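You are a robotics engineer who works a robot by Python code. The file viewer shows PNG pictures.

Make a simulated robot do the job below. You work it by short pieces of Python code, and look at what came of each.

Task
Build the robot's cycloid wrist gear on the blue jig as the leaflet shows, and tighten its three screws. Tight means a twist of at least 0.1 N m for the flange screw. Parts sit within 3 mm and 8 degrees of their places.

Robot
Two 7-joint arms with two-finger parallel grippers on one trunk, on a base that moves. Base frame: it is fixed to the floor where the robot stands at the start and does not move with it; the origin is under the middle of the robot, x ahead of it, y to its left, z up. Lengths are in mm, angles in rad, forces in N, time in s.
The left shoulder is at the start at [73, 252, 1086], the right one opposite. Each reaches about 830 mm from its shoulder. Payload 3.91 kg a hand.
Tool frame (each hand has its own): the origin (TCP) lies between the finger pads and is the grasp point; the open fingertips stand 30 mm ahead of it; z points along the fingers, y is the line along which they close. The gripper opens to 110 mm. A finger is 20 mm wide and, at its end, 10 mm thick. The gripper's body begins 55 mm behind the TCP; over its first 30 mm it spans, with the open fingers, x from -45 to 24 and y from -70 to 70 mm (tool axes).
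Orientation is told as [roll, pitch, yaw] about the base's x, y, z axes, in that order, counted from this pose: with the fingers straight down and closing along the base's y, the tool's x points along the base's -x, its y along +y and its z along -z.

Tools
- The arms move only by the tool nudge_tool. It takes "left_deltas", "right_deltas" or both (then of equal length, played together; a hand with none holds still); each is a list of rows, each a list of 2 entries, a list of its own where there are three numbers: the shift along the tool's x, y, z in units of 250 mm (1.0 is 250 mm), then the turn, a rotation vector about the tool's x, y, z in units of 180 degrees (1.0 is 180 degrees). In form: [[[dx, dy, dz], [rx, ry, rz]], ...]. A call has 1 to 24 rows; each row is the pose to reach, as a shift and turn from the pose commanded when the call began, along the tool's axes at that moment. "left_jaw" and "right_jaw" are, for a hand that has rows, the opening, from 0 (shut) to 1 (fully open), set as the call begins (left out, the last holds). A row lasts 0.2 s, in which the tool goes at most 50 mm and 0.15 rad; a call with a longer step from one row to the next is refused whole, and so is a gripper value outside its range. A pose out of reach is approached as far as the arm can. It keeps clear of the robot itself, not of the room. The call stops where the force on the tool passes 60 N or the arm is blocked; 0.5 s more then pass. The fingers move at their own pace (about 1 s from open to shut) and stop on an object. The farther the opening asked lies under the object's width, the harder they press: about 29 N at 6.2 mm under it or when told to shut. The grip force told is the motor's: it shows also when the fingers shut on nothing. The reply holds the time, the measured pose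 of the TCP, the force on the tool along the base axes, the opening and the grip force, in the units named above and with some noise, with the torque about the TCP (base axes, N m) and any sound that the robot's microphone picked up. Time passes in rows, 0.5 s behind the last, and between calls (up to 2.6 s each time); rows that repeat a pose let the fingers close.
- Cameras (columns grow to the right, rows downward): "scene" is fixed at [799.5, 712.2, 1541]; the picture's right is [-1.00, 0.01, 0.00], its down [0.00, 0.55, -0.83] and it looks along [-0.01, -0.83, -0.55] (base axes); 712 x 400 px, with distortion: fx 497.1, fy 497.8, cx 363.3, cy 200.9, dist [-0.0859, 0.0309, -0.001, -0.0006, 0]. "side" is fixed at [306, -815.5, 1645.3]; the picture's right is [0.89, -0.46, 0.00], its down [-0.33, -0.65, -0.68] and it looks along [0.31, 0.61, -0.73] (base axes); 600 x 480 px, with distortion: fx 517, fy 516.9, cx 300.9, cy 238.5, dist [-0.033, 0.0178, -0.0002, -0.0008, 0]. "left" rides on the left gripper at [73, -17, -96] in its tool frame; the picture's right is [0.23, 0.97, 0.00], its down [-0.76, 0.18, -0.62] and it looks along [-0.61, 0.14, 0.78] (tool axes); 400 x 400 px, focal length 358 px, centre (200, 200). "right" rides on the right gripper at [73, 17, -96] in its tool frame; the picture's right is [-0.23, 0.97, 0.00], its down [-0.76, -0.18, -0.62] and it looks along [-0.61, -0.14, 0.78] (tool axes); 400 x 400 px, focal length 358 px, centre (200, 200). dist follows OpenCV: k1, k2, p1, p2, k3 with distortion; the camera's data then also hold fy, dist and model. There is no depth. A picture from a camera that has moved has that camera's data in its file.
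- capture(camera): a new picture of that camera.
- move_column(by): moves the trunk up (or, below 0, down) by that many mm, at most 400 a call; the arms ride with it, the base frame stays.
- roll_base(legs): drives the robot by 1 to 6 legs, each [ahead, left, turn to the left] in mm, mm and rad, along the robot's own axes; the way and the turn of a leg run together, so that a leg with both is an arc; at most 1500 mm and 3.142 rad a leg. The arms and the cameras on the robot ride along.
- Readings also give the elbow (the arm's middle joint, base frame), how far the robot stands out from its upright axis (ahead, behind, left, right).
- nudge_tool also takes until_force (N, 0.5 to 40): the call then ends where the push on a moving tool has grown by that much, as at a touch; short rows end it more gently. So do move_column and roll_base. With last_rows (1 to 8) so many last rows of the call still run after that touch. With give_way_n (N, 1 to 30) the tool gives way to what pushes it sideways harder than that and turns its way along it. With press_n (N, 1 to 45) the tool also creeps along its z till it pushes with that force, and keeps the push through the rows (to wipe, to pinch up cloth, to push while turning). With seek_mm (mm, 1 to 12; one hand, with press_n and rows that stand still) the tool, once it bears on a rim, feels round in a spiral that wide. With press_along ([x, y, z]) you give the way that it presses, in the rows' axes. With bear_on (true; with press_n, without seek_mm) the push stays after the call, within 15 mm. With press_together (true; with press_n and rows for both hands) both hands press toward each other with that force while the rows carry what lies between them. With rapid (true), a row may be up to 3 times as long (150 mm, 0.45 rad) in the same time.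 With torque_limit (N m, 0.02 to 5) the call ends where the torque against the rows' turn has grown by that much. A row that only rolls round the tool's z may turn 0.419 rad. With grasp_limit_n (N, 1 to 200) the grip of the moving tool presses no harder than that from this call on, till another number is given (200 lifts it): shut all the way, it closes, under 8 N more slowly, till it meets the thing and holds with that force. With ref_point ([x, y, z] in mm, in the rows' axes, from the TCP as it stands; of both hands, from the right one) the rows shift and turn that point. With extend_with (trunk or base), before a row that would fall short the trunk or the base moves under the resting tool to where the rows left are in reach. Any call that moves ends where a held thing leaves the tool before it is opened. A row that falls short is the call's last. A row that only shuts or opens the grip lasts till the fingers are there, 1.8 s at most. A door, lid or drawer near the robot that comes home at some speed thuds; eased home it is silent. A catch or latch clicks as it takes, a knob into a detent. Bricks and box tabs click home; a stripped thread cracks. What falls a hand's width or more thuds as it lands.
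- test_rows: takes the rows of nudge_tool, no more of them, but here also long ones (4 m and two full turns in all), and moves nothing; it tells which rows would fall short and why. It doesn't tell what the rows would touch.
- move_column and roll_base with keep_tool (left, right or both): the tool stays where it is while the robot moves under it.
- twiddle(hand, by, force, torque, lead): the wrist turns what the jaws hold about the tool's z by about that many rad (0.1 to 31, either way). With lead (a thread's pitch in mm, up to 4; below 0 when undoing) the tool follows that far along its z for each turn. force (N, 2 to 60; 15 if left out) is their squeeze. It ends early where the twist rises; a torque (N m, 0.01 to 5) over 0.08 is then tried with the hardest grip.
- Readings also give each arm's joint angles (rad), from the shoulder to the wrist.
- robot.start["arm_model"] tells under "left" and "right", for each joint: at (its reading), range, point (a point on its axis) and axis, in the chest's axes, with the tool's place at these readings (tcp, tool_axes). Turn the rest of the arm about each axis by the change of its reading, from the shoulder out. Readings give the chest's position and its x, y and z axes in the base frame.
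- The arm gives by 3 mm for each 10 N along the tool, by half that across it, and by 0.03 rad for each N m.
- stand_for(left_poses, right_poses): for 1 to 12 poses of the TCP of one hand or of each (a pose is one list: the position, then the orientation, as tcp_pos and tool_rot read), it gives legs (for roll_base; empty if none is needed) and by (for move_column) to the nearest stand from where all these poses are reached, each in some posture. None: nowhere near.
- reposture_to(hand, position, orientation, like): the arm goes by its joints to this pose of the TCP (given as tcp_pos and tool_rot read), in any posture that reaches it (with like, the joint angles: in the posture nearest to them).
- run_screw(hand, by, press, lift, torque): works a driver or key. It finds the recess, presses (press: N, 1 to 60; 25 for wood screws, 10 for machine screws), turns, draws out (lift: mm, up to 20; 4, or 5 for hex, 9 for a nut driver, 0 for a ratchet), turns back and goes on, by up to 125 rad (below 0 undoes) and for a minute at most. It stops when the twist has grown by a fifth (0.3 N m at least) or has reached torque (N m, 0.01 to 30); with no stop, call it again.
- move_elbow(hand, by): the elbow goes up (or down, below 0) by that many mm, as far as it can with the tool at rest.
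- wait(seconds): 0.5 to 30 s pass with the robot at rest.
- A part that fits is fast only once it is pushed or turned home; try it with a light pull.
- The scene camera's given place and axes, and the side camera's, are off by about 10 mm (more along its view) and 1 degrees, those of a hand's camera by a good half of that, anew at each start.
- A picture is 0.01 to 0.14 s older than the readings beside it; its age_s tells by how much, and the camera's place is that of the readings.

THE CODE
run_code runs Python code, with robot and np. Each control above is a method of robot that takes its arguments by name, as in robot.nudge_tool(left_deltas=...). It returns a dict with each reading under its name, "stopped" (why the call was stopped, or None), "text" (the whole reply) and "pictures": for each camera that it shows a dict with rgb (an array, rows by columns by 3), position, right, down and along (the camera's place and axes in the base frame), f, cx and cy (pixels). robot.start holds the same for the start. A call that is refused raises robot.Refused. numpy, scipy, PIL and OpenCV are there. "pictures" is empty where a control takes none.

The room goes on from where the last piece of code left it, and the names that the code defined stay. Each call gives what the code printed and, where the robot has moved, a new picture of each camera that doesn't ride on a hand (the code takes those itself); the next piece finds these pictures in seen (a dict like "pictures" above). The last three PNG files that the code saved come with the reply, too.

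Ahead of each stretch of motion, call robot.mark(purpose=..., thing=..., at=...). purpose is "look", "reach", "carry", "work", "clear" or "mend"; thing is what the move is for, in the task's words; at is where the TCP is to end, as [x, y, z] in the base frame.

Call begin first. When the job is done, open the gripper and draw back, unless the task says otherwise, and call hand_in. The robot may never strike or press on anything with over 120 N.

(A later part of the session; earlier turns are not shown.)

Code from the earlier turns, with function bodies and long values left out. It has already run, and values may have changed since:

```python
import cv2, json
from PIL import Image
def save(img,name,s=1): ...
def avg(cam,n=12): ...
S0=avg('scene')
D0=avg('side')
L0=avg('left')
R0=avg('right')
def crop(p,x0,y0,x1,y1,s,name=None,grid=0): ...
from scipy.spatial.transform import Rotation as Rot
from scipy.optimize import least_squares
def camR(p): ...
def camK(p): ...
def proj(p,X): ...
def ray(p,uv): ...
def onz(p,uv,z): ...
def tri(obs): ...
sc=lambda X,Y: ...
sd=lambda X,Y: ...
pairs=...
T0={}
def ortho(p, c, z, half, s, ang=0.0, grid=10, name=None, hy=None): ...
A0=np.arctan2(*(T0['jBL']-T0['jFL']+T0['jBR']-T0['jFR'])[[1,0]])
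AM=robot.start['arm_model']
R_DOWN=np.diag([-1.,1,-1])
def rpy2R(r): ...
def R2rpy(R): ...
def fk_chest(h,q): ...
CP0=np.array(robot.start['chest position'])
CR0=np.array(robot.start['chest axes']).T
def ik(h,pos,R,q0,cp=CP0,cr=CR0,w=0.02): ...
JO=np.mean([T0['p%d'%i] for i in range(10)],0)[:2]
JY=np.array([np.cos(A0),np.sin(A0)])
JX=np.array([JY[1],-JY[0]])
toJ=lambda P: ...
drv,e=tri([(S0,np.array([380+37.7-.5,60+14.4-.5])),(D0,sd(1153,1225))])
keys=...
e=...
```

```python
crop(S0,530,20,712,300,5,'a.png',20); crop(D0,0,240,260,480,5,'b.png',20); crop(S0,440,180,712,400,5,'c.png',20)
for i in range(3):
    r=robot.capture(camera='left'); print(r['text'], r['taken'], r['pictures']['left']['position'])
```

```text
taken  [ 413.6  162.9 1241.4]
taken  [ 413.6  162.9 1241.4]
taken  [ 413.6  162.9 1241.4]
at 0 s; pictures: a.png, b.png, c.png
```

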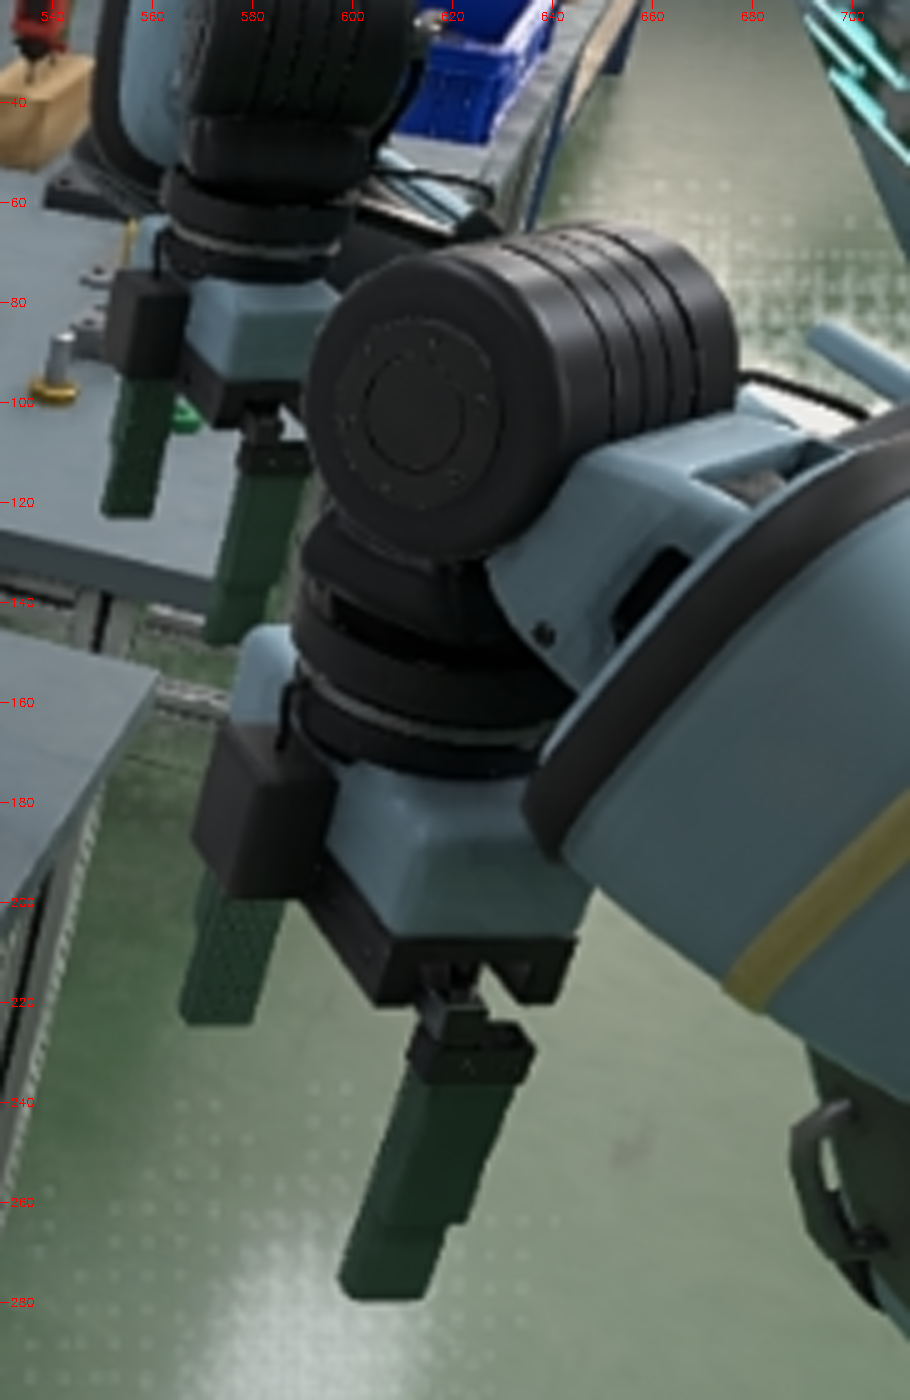

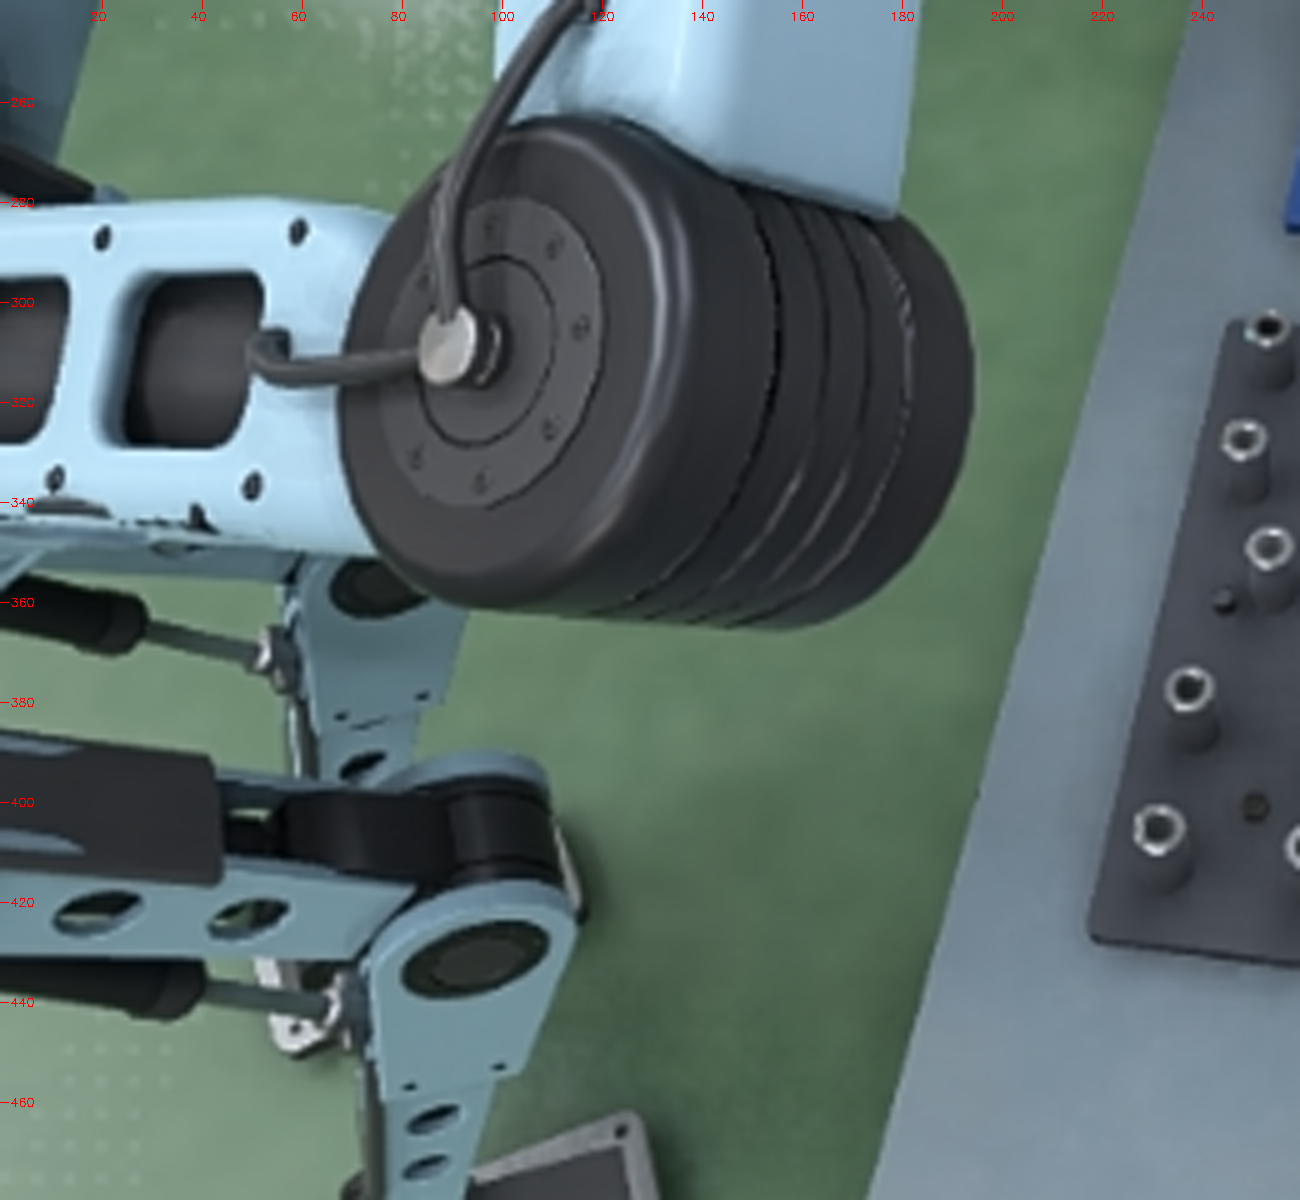

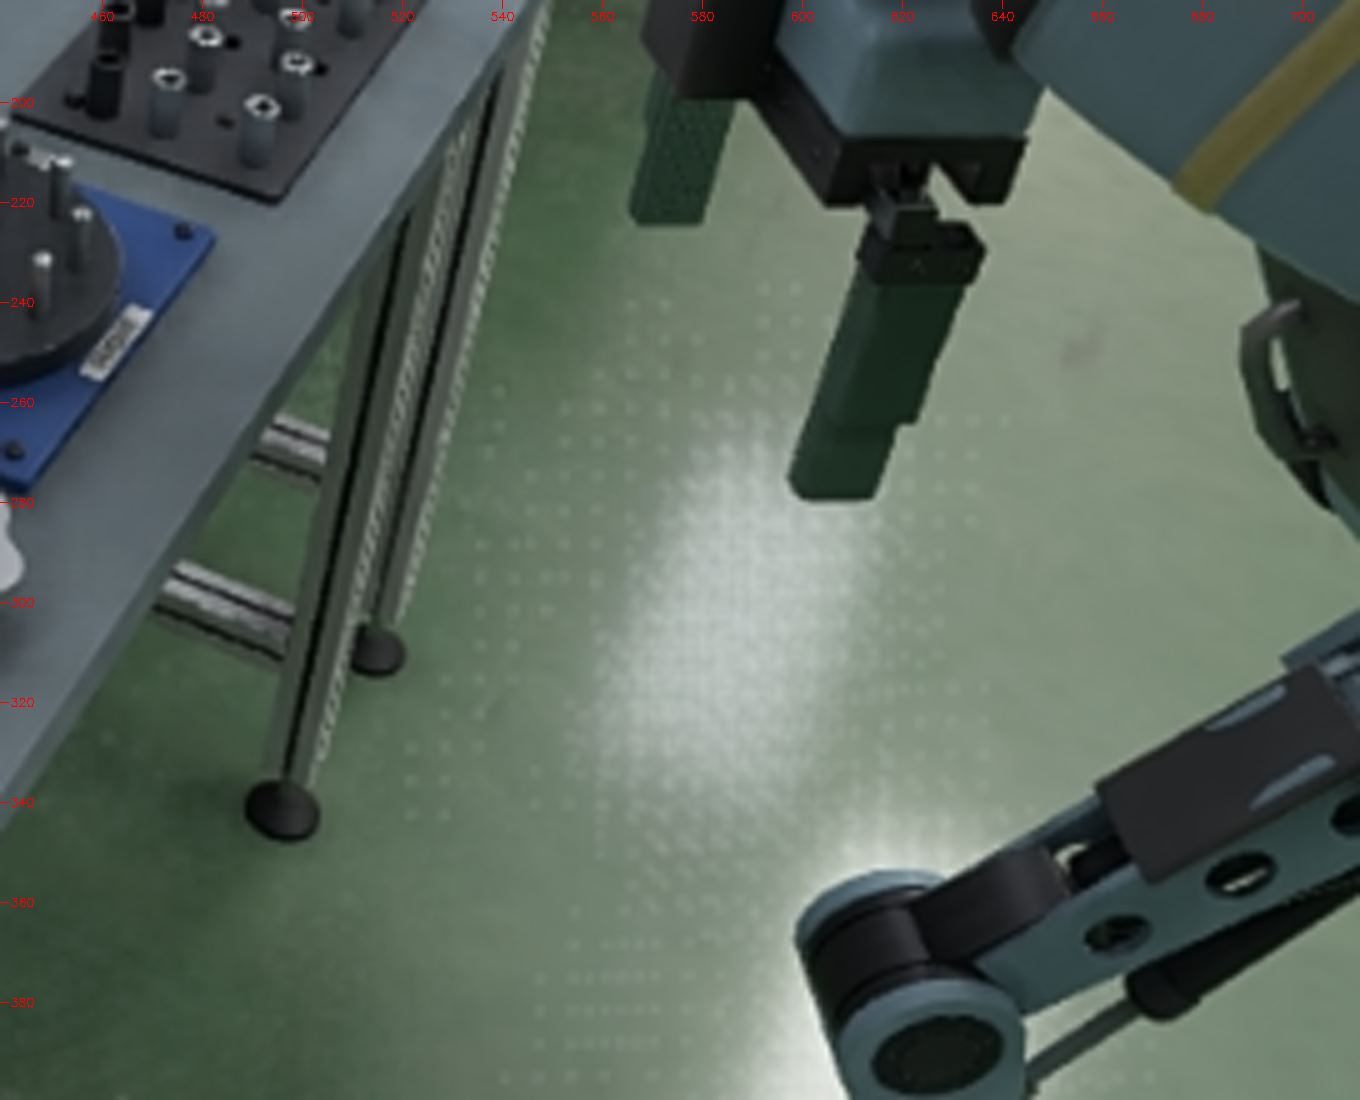

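```python
def J2B(X,Y,z): return np.r_[JO+X*JX+Y*JY,z]
def poseJ(X,Y,z,yw): return list(map(float,J2B(X,Y,z)))+[0.,0.,float(A0+np.radians(yw))]
Lp=[poseJ(-161,77,875,150),poseJ(0,0,895,90),poseJ(-160,-45,897,45),poseJ(-256,94,875,7),poseJ(-330,-30,897,95),poseJ(-330,150,890,0),poseJ(-80,0,915,0)]
Rp=[poseJ(174,-92,890,0),poseJ(367,-91,890,0),poseJ(-66,0,910,-90),poseJ(0,66,910,0),poseJ(183,162,880,0),poseJ(404,249,1100,-90),poseJ(376,8,1060,-90),poseJ(-19,32,1090,-90)]
for a,b in [(Lp,Rp),(Lp,Rp[:5])]:
    try: print(robot.stand_for(left_poses=a,right_poses=b))
    except Exception as e: print('ERR',e)
def toolcam(p,pos,rot):
    R=rpy2R(rot); q=dict(p); q['position']=R.T@(np.asarray(p['position'])-pos)
    for k in('right','down','along'): q[k]=R.T@np.asarray(p[k])
    return q
ims=[]
for h,p in (('left',L0),('right',R0)):
    q=toolcam(p,np.array(robot.start[h+'_tcp_pos']),robot.start[h+'_tool_rot']); print(q['position'],q['along'],q['right'])
    im=crop(p,0,0,400,400,2.2)
    for sg in(-1,1):
        for seg in [[(-10,55,30),(10,55,30)],[(10,55,30),(10,65,30)],[(10,55,30),(10,55,-30)],[(-10,55,30),(-10,55,-30)],[(10,65,30),(10,65,8)],[(10,65,8),(10,70,8)]]:
            uv=(proj(q,np.array(seg)*[1,sg,1])+.5)*2.2; cv2.line(im,tuple(uv[0].astype(int)),tuple(uv[1].astype(int)),(255,0,0),1)
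    ims.append(im)
save(np.hstack(ims),'a.png')
```

```text
{'stopped': None, 'text': 'legs: [[300.0, 0.0, 0.0], [0.0, 0.0, -0.524]]\nby: 100.0', 'legs': [[300.0, 0.0, 0.0], [0.0, 0.0, -0.524]], 'by': 100.0, 'pictures': {}}
{'stopped': None, 'text': 'legs: [[300.0, 75.0, 0.0], [0.0, 0.0, -0.524]]\nby: 0.0', 'legs': [[300.0, 75.0, 0.0], [0.0, 0.0, -0.524]], 'by': 0.0, 'pictures': {}}
[ 71.22 -17.63 -97.38] [-0.61  0.14  0.78] [0.23 0.97 0.  ]
[ 75.69  16.88 -95.98] [-0.61 -0.14  0.78] [-0.23  0.97  0.  ]
at 0 s; pictures: scene, side, a.png
```

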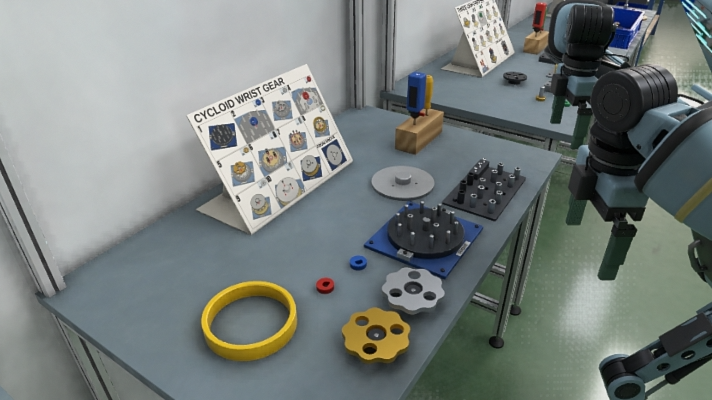

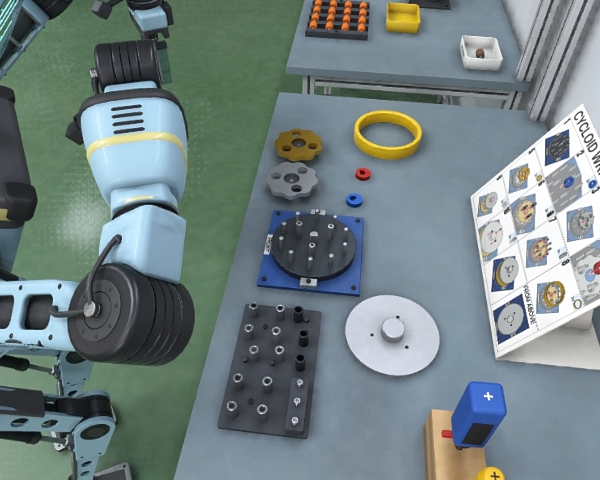

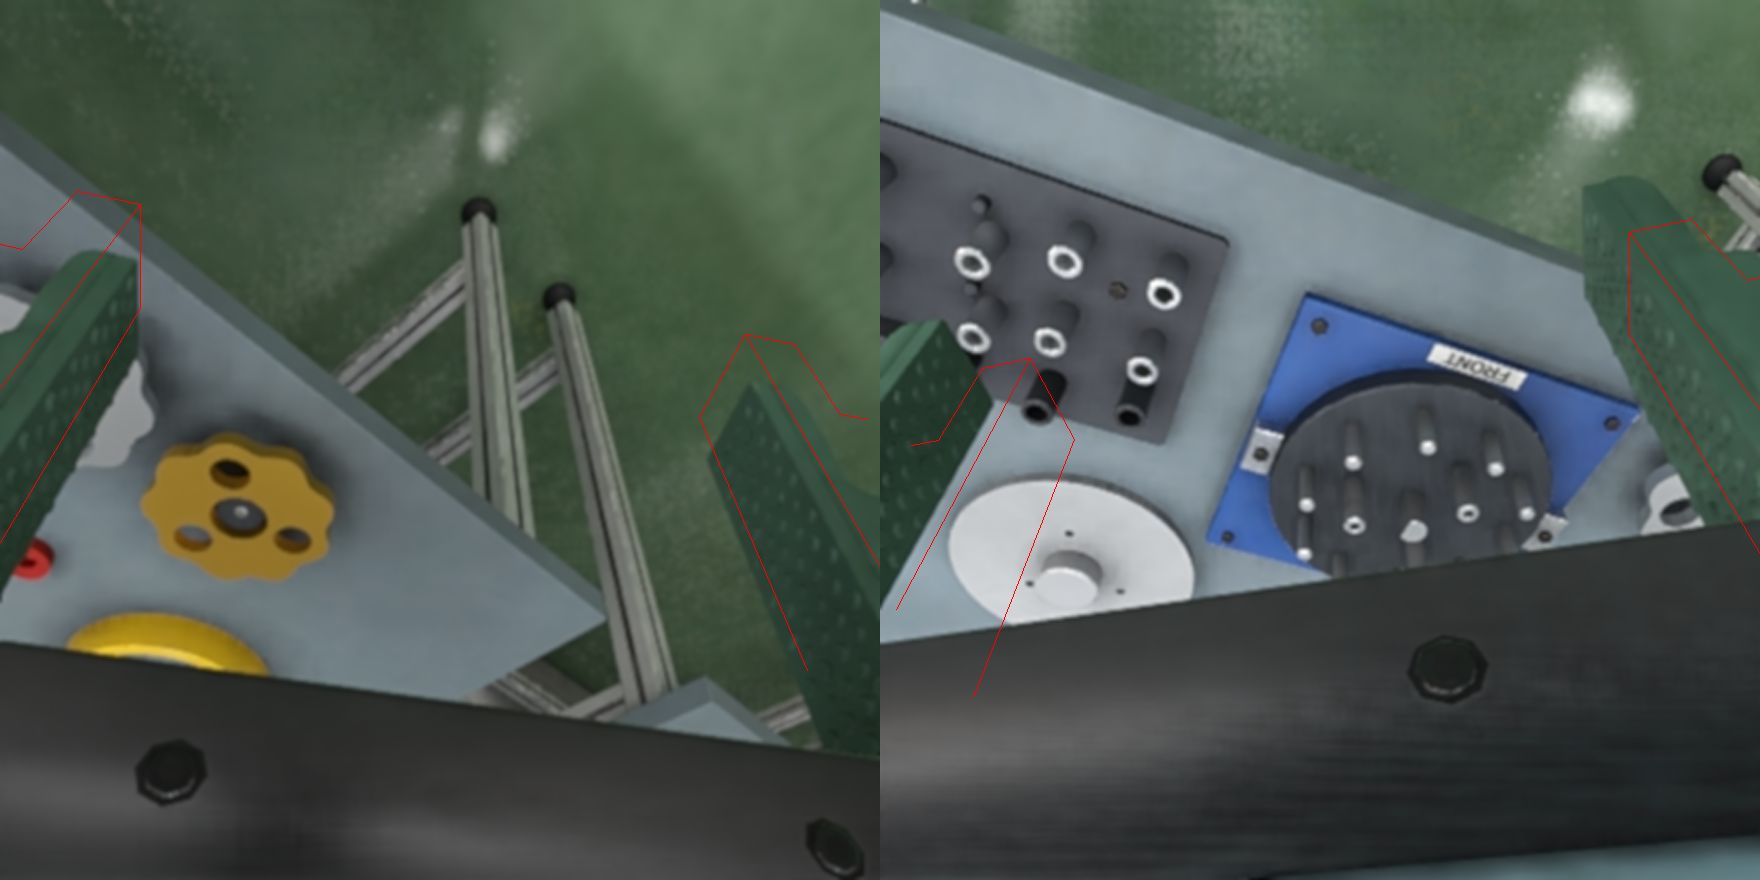

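```python
LOG=[]
def brief(r,hs=('left','right')):
    s='t=%.1f stopped=%s'%(r['time_s'],r['stopped'])
    for h in hs: s+='\n %s pos %s rot %s F %s T %s gap %s gf %s'%(h,r[h+'_tcp_pos'],r[h+'_tool_rot'],r[h+'_force'],r[h+'_wrist_torque'],r[h+'_finger_gap'],r[h+'_gripper_force'])
    print(s)
robot.mark(purpose='reach',thing='the blue jig and its parts',at=[float(v) for v in J2B(-143,85,1144)])
r=robot.move_column(by=100,keep_tool='both'); print(r['text']); LOG.append(r); last=r
L1=avg('left',8); R1=avg('right',8)
for h,p in (('left',L1),('right',R1)):
    q=toolcam(p,np.array(r[h+'_tcp_pos']),r[h+'_tool_rot']); print(q['position'],q['along'],q['right'])
r1=r
```

```text
time_s: 2.2
left_tcp_pos: [486.1, 181.5, 1144.3]
left_tool_rot: [0.0, 0.001, 0.001]
left_force: [-1.1, -0.7, -0.8]
left_wrist_torque: [-0.03, 0.02, -0.01]
left_finger_gap: 110.0
left_gripper_force: 0.2
left_joint angles: [2.269, 0.656, -1.607, 1.705, -1.279, 1.703, -2.077]
left_elbow: [314.2, 430.8, 1287.6]
right_tcp_pos: [382.7, -200.5, 1134.8]
right_tool_rot: [0.0, 0.001, 0.001]
right_force: [-0.7, 0.4, -0.7]
right_wrist_torque: [0.02, 0.02, 0.05]
right_finger_gap: 109.9
right_gripper_force: 0.1
right_joint angles: [2.286, 0.859, -1.548, 2.122, -1.215, 1.695, -1.854]
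right_elbow: [274.2, -481.9, 1276.7]
trunk travel left (down, up): [-450.0, 64.0]
robot x, y, heading: [1.0, 4.1, -0.002]
stands out: [536.0, 280.0, 498.0, 549.0]
chest position: [27.5, 0.4, 1198.7]
chest axes: [[0.9361, 0.0, -0.3517], [0.0, 1.0, 0.0], [0.3517, 0.0, 0.9361]]
[ 73.01 -17.83 -95.63] [-0.61  0.14  0.78] [0.23 0.97 0.  ]
[ 75.08  16.07 -95.52] [-0.6  -0.14  0.78] [-0.23  0.97  0.  ]
at 2 s; pictures: scene, side
```

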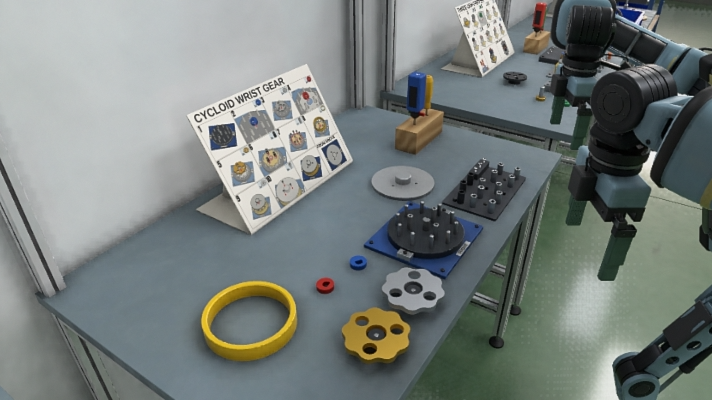

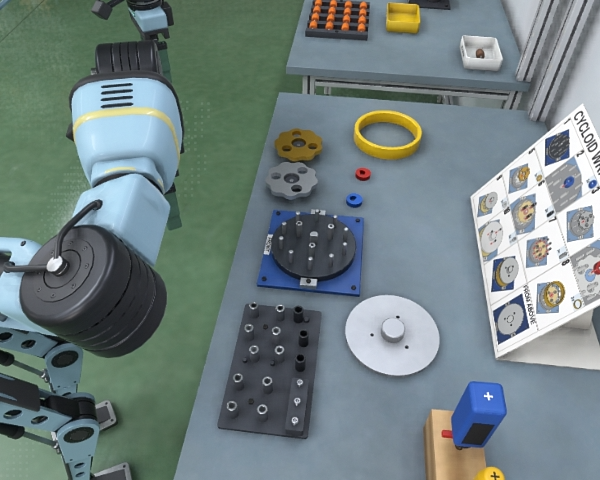

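```python
np.set_printoptions(precision=4,suppress=True,linewidth=160)
for a,b,box in((L0,L1,(60,190,160,270)),(R0,R1,(150,130,320,240))):
    print(a['position'],b['position'],a['along'],b['along'],a['right'],b['right'])
    x0,y0,x1,y1=box
    g=lambda p:cv2.cvtColor(p['rgb'].astype(np.float32),cv2.COLOR_RGB2GRAY)[y0:y1,x0:x1]
    W=np.eye(2,3,dtype=np.float32); cc,W=cv2.findTransformECC(g(a),g(b),W,cv2.MOTION_TRANSLATION)
    c=np.array([(x0+x1)/2,(y0+y1)/2]); X=onz(a,c,865); print('seen',W[:,2],'pred',proj(b,X)[0]-c)
np.set_printoptions(precision=2,suppress=True,linewidth=160)
CP1=np.array(r1['chest position']); CR1=np.array(r1['chest axes']).T
keys={'left':[('blue',-161,77,875,150),('jig',0,0,895,90),('grey',-160,-45,897,45),('jig',38,14,905,20),('red',-256,94,875,7),('gold',-330,-30,897,95),('ring',-330,150,885,0),('ring',-410,70,885,90),('jig',-80,0,915,0)],
'right':[('r0',174,-92,890,0),('r8',367,-91,890,0),('r8',367,-91,950,-30),('jig',-66,0,910,-90),('jig',0,66,910,0),('jig',0,-66,910,0),('fl',184,162,880,0),('drv',404,249,1030,-90),('drv',404,249,1100,-90),('scr',312,9,1060,-90),('scr',377,9,1060,-90),('jig',-19,32,1100,-90)]}
for sx,sy in [(30,-375),(50,-360)]:
    print('stand',sx,sy)
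    for h in keys:
        for nm,X,Y,z,yw in keys[h]:
            q0=np.array(r1[h+'_joint angles']); q0[6]+=np.radians(yw)*(1 if h=='left' else -1)
            q,e,mg,el=ik(h,[Y-sy,-(X-sx),z],rpy2R([0,0,np.radians(yw)]),q0,CP1,CR1)
            print(h,nm,X,Y,z,yw,'err %.1f marg %.2f'%(e,mg),q,el.round(0))
```

```text
[ 413.6  162.9 1241.4] [ 413.2  163.6 1240. ] [ 0.6072  0.1413 -0.7819] [ 0.6055  0.1406 -0.7834] [-0.2279  0.9737 -0.0011] [-0.2284  0.9736 -0.0018]
seen [-0.0346  0.5692] pred [-0.6495  1.5309]
[ 307.4 -183.8 1231.4] [ 307.7 -184.5 1230.4] [ 0.6072 -0.1421 -0.7817] [ 0.6041 -0.1421 -0.7842] [0.2279 0.9737 0.0001] [ 0.2275  0.9738 -0.0013]
seen [-0.1007  1.0711] pred [0.8572 1.6094]
stand 30 -375
left blue -161 77 875 150 err 0.0 marg 0.65 [ 1.84  0.72 -1.84  1.87 -1.74  1.27  0.66] [ 314.  450. 1160.]
left jig 0 0 895 90 err 0.0 marg 0.57 [ 1.83  0.33 -1.79  1.94 -1.76  1.37  0.08] [ 368.  331. 1152.]
left grey -160 -45 897 45 err 0.0 marg 0.18 [ 1.83  0.86 -1.85  2.33 -1.87  1.36 -0.85] [ 282.  486. 1159.]
left jig 38 14 905 20 err 0.0 marg 0.61 [ 1.86  0.21 -1.78  1.82 -1.7   1.37 -1.16] [ 376.  293. 1161.]
left red -256 94 875 7 err 0.0 marg 0.70 [ 1.86  0.92 -1.87  1.81 -1.7   1.24 -2.1 ] [ 271.  499. 1168.]
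left gold -330 -30 897 95 err 0.0 marg 0.28 [ 1.92  1.37 -1.93  2.24 -1.81  1.29 -0.58] [ 141.  572. 1180.]
left ring -330 150 885 0 err 0.0 marg 0.47 [ 1.87  0.93 -1.84  1.53 -1.59  1.25 -2.54] [ 268.  501. 1171.]
left ring -410 70 885 90 err 0.0 marg 0.67 [ 1.91  1.24 -1.9   1.75 -1.64  1.23 -1.05] [ 180.  558. 1179.]
left jig -80 0 915 0 err 0.0 marg 0.40 [ 1.87  0.58 -1.79  2.11 -1.74  1.38 -1.59] [ 340.  410. 1168.]
right r0 174 -92 890 0 err 0.0 marg 0.09 [ 1.75  0.71 -1.84  2.42 -1.95  1.43 -1.39] [ 312. -446. 1135.]
right r8 367 -91 890 0 err 0.0 marg 0.07 [ 1.86  1.44 -1.96  2.44 -1.94  1.29 -2.08] [ 116. -578. 1175.]
right r8 367 -91 950 -30 err 2.9 marg 0.02 [ 1.98  1.49 -1.84  2.49 -1.74  1.44 -1.6 ] [ 103. -581. 1186.]
right jig -66 0 910 -90 err 0.0 marg 0.35 [ 1.87 -0.05 -1.78  1.61 -1.64  1.36  0.1 ] [ 376. -206. 1165.]
right jig 0 66 910 0 err 0.0 marg 0.53 [ 1.88  0.13 -1.78  1.58 -1.63  1.35 -1.68] [ 379. -265. 1168.]
right jig 0 -66 910 0 err 0.0 marg 0.51 [ 1.83  0.13 -1.78  2.   -1.75  1.41 -1.25] [ 378. -266. 1153.]
right fl 184 162 880 0 err 0.0 marg 0.72 [ 1.84  0.5  -1.8   1.47 -1.62  1.29 -2.15] [ 351. -384. 1157.]
right drv 404 249 1030 -90 err 0.1 marg 0.45 [ 2.05  0.68 -1.72  0.99 -1.45  1.56 -1.26] [ 322. -438. 1220.]
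right drv 404 249 1100 -90 err 0.1 marg 0.32 [ 2.15  0.65 -1.7   0.93 -1.43  1.68 -1.29] [ 323. -430. 1251.]
right scr 312 9 1060 -90 err 0.0 marg 0.31 [ 2.17  1.12 -1.65  2.2  -1.41  1.62 -0.49] [ 213. -538. 1230.]
right scr 377 9 1060 -90 err 0.0 marg 0.35 [ 2.18  1.29 -1.65  2.16 -1.43  1.66 -0.7 ] [ 165. -563. 1219.]
right jig -19 32 1100 -90 err 0.0 marg 0.45 [ 2.22  0.11 -1.59  1.64 -1.29  1.56 -0.04] [ 367. -257. 1286.]
stand 50 -360
left blue -161 77 875 150 err 0.0 marg 0.58 [ 1.84  0.79 -1.85  1.94 -1.76  1.27  0.66] [ 298.  469. 1161.]
left jig 0 0 895 90 err 0.0 marg 0.48 [ 1.82  0.39 -1.8   2.03 -1.79  1.38  0.11] [ 362.  352. 1149.]
left grey -160 -45 897 45 err 0.0 marg 0.12 [ 1.83  0.94 -1.87  2.39 -1.9   1.36 -0.87] [ 262.  505. 1160.]
left jig 38 14 905 20 err 0.0 marg 0.60 [ 1.85  0.27 -1.78  1.92 -1.73  1.38 -1.13] [ 373.  314. 1159.]
left red -256 94 875 7 err 0.0 marg 0.65 [ 1.87  0.99 -1.88  1.86 -1.71  1.24 -2.12] [ 252.  515. 1170.]
left gold -330 -30 897 95 err 0.0 marg 0.25 [ 1.93  1.45 -1.94  2.26 -1.82  1.29 -0.64] [ 114.  579. 1181.]
left ring -330 150 885 0 err 0.0 marg 0.45 [ 1.88  1.   -1.85  1.57 -1.6   1.25 -2.56] [ 251.  516. 1173.]
left ring -410 70 885 90 err 0.0 marg 0.66 [ 1.92  1.31 -1.91  1.77 -1.65  1.23 -1.09] [ 160.  566. 1180.]
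left jig -80 0 915 0 err 0.0 marg 0.33 [ 1.87  0.65 -1.8   2.19 -1.77  1.38 -1.58] [ 328.  431. 1168.]
right r0 174 -92 890 0 err 0.0 marg 0.08 [ 1.73  0.63 -1.83  2.43 -1.97  1.46 -1.29] [ 325. -424. 1126.]
right r8 367 -91 890 0 err 3.2 marg 0.02 [ 1.83  1.4  -1.96  2.49 -1.96  1.3  -1.99] [ 129. -575. 1172.]
right r8 367 -91 950 -30 err 17.5 marg 0.02 [ 1.93  1.43 -1.8   2.49 -1.7   1.44 -1.55] [ 122. -577. 1185.]
right jig -66 0 910 -90 err 0.0 marg 0.29 [ 1.87 -0.11 -1.79  1.59 -1.64  1.36  0.14] [ 373. -185. 1165.]
right jig 0 66 910 0 err 0.0 marg 0.48 [ 1.87  0.08 -1.78  1.58 -1.63  1.36 -1.63] [ 379. -248. 1167.]
right jig 0 -66 910 0 err 0.0 marg 0.46 [ 1.83  0.06 -1.78  1.98 -1.75  1.42 -1.19] [ 378. -242. 1152.]
right fl 184 162 880 0 err 0.0 marg 0.72 [ 1.84  0.47 -1.81  1.52 -1.64  1.29 -2.07] [ 354. -378. 1157.]
right drv 404 249 1030 -90 err 0.1 marg 0.45 [ 2.06  0.72 -1.72  1.13 -1.46  1.56 -1.16] [ 315. -448. 1221.]
right drv 404 249 1100 -90 err 0.1 marg 0.32 [ 2.16  0.69 -1.69  1.08 -1.43  1.68 -1.19] [ 315. -441. 1251.]
right scr 312 9 1060 -90 err 0.0 marg 0.25 [ 2.17  1.09 -1.64  2.26 -1.39  1.61 -0.4 ] [ 222. -533. 1232.]
right scr 377 9 1060 -90 err 0.0 marg 0.28 [ 2.18  1.27 -1.65  2.23 -1.42  1.65 -0.61] [ 170. -561. 1221.]
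right jig -19 32 1100 -90 err 0.0 marg 0.45 [ 2.22  0.05 -1.59  1.64 -1.28  1.55  0.01] [ 366. -239. 1288.]
at 2 s; pictures: none, as the robot has not moved
```

```python
tgt=J2B(25,-392,0)[:2]; x0,y0,h0=r1['robot x, y, heading']; th=A0-h0
Dv=Rot.from_euler('z',-h0-th/2).apply([tgt[0]-x0,tgt[1]-y0,0])[:2]*(th/2)/np.sin(th/2)
print(tgt,Dv,th)
r=robot.roll_base(legs=[[float(Dv[0]),float(Dv[1]),float(th)]]); print(r['text']); LOG.append(r); last=r; r2=r
L2=avg('left',10); R2=avg('right',10)
save(np.hstack([crop(L2,0,0,400,300,2.4),crop(R2,0,0,400,300,2.4)]),'a.png')
```

```text
[312.63   5.35] [302.13  93.02] -0.5853238218015395
time_s: 4.8
left_tcp_pos: [822.0, -114.2, 1145.6]
left_tool_rot: [-0.003, 0.001, -0.58]
left_force: [-0.1, -0.2, -0.1]
left_wrist_torque: [0.0, 0.02, 0.02]
left_finger_gap: 110.0
left_gripper_force: 0.0
left_joint angles: [2.271, 0.656, -1.606, 1.705, -1.279, 1.703, -2.077]
left_elbow: [818.9, 187.6, 1285.2]
right_tcp_pos: [528.5, -377.8, 1135.2]
right_tool_rot: [0.0, -0.002, -0.582]
right_force: [0.4, 0.4, 0.3]
right_wrist_torque: [-0.05, -0.03, 0.01]
right_finger_gap: 109.9
right_gripper_force: 0.0
right_joint angles: [2.29, 0.86, -1.546, 2.124, -1.213, 1.696, -1.852]
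right_elbow: [278.7, -551.3, 1277.8]
trunk travel left (down, up): [-450.0, 64.0]
robot x, y, heading: [316.3, -0.8, -0.579]
stands out: [537.0, 280.0, 498.0, 549.0]
chest position: [341.9, -14.7, 1198.6]
chest axes: [[0.7819, -0.514, -0.3527], [0.5493, 0.8356, -0.0001], [0.2948, -0.1936, 0.9357]]
at 5 s; pictures: scene, side, a.png
```

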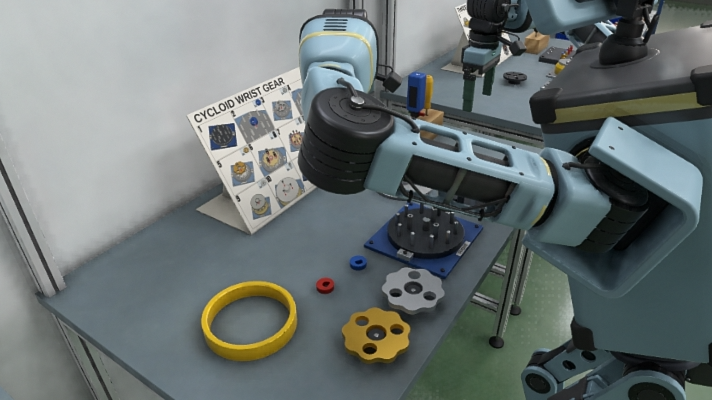

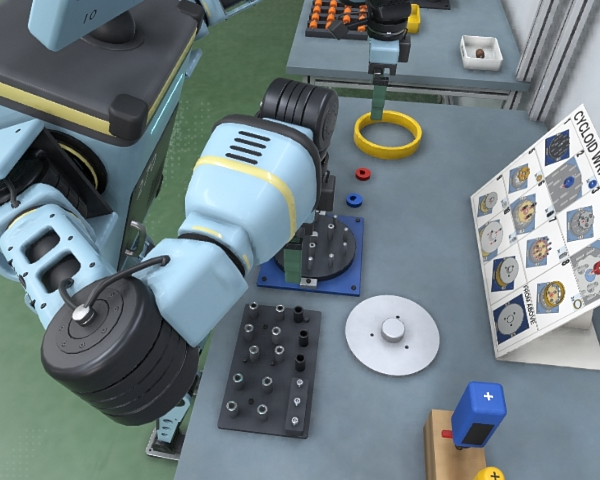

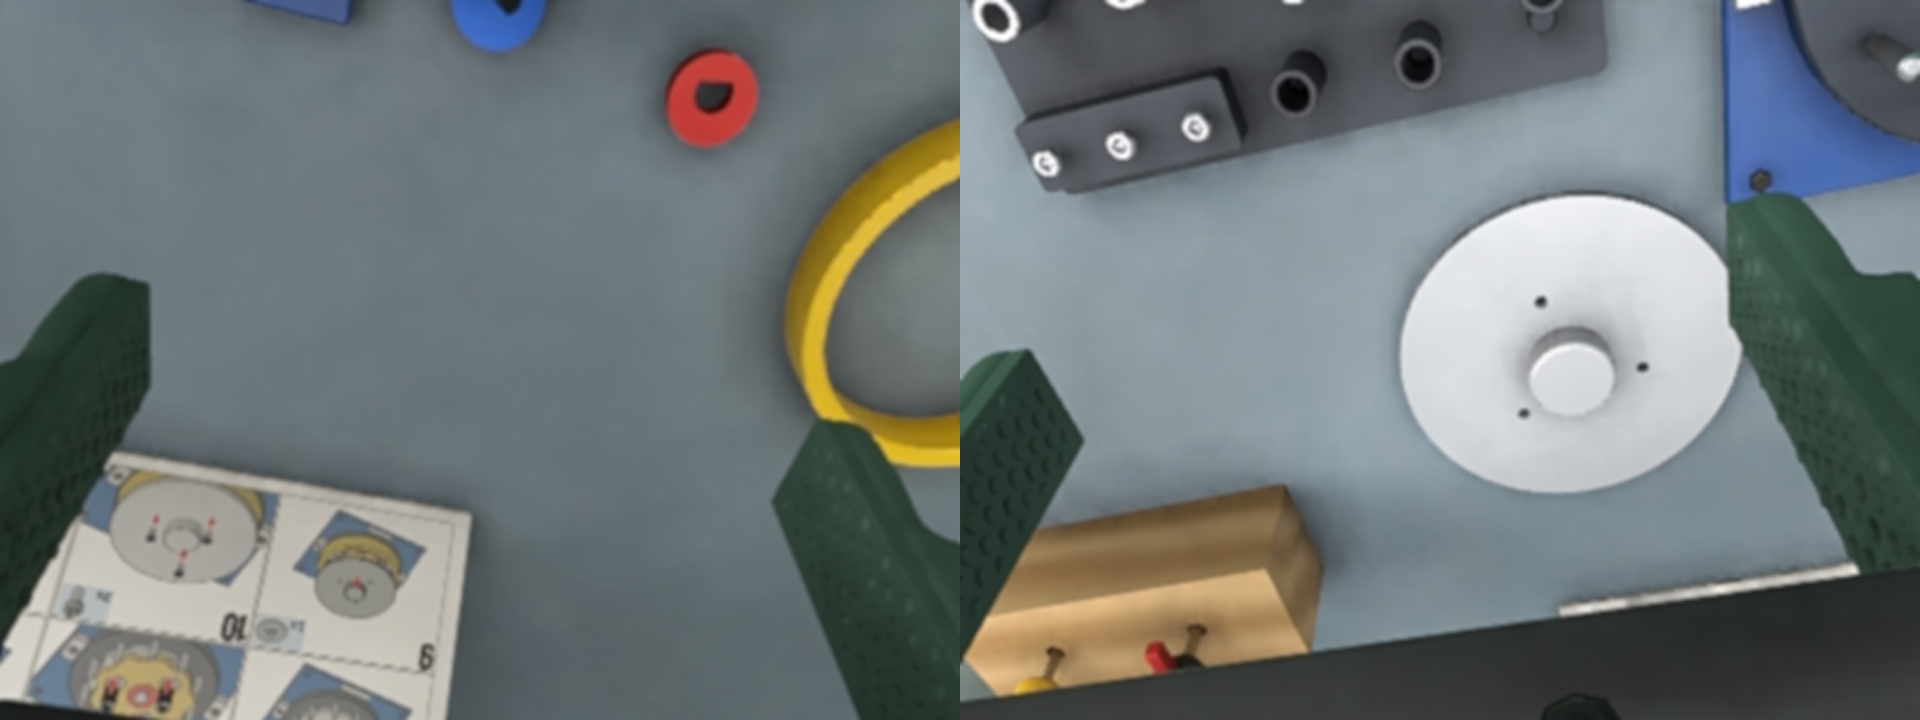

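```python
save(np.vstack([np.hstack([crop(L2,20,105,90,175,10,None,10),crop(L2,310,160,380,230,10,None,10)]),np.hstack([crop(R2,0,135,70,205,10,None,10),crop(R2,305,72,375,142,10,None,10)])]),'a.png')
crop(R2,0,0,400,200,4.5,'b.png',20)
crop(L2,90,0,340,80,7,'c.png',10);
```

```text
at 5 s; pictures: a.png, b.png, c.png
```

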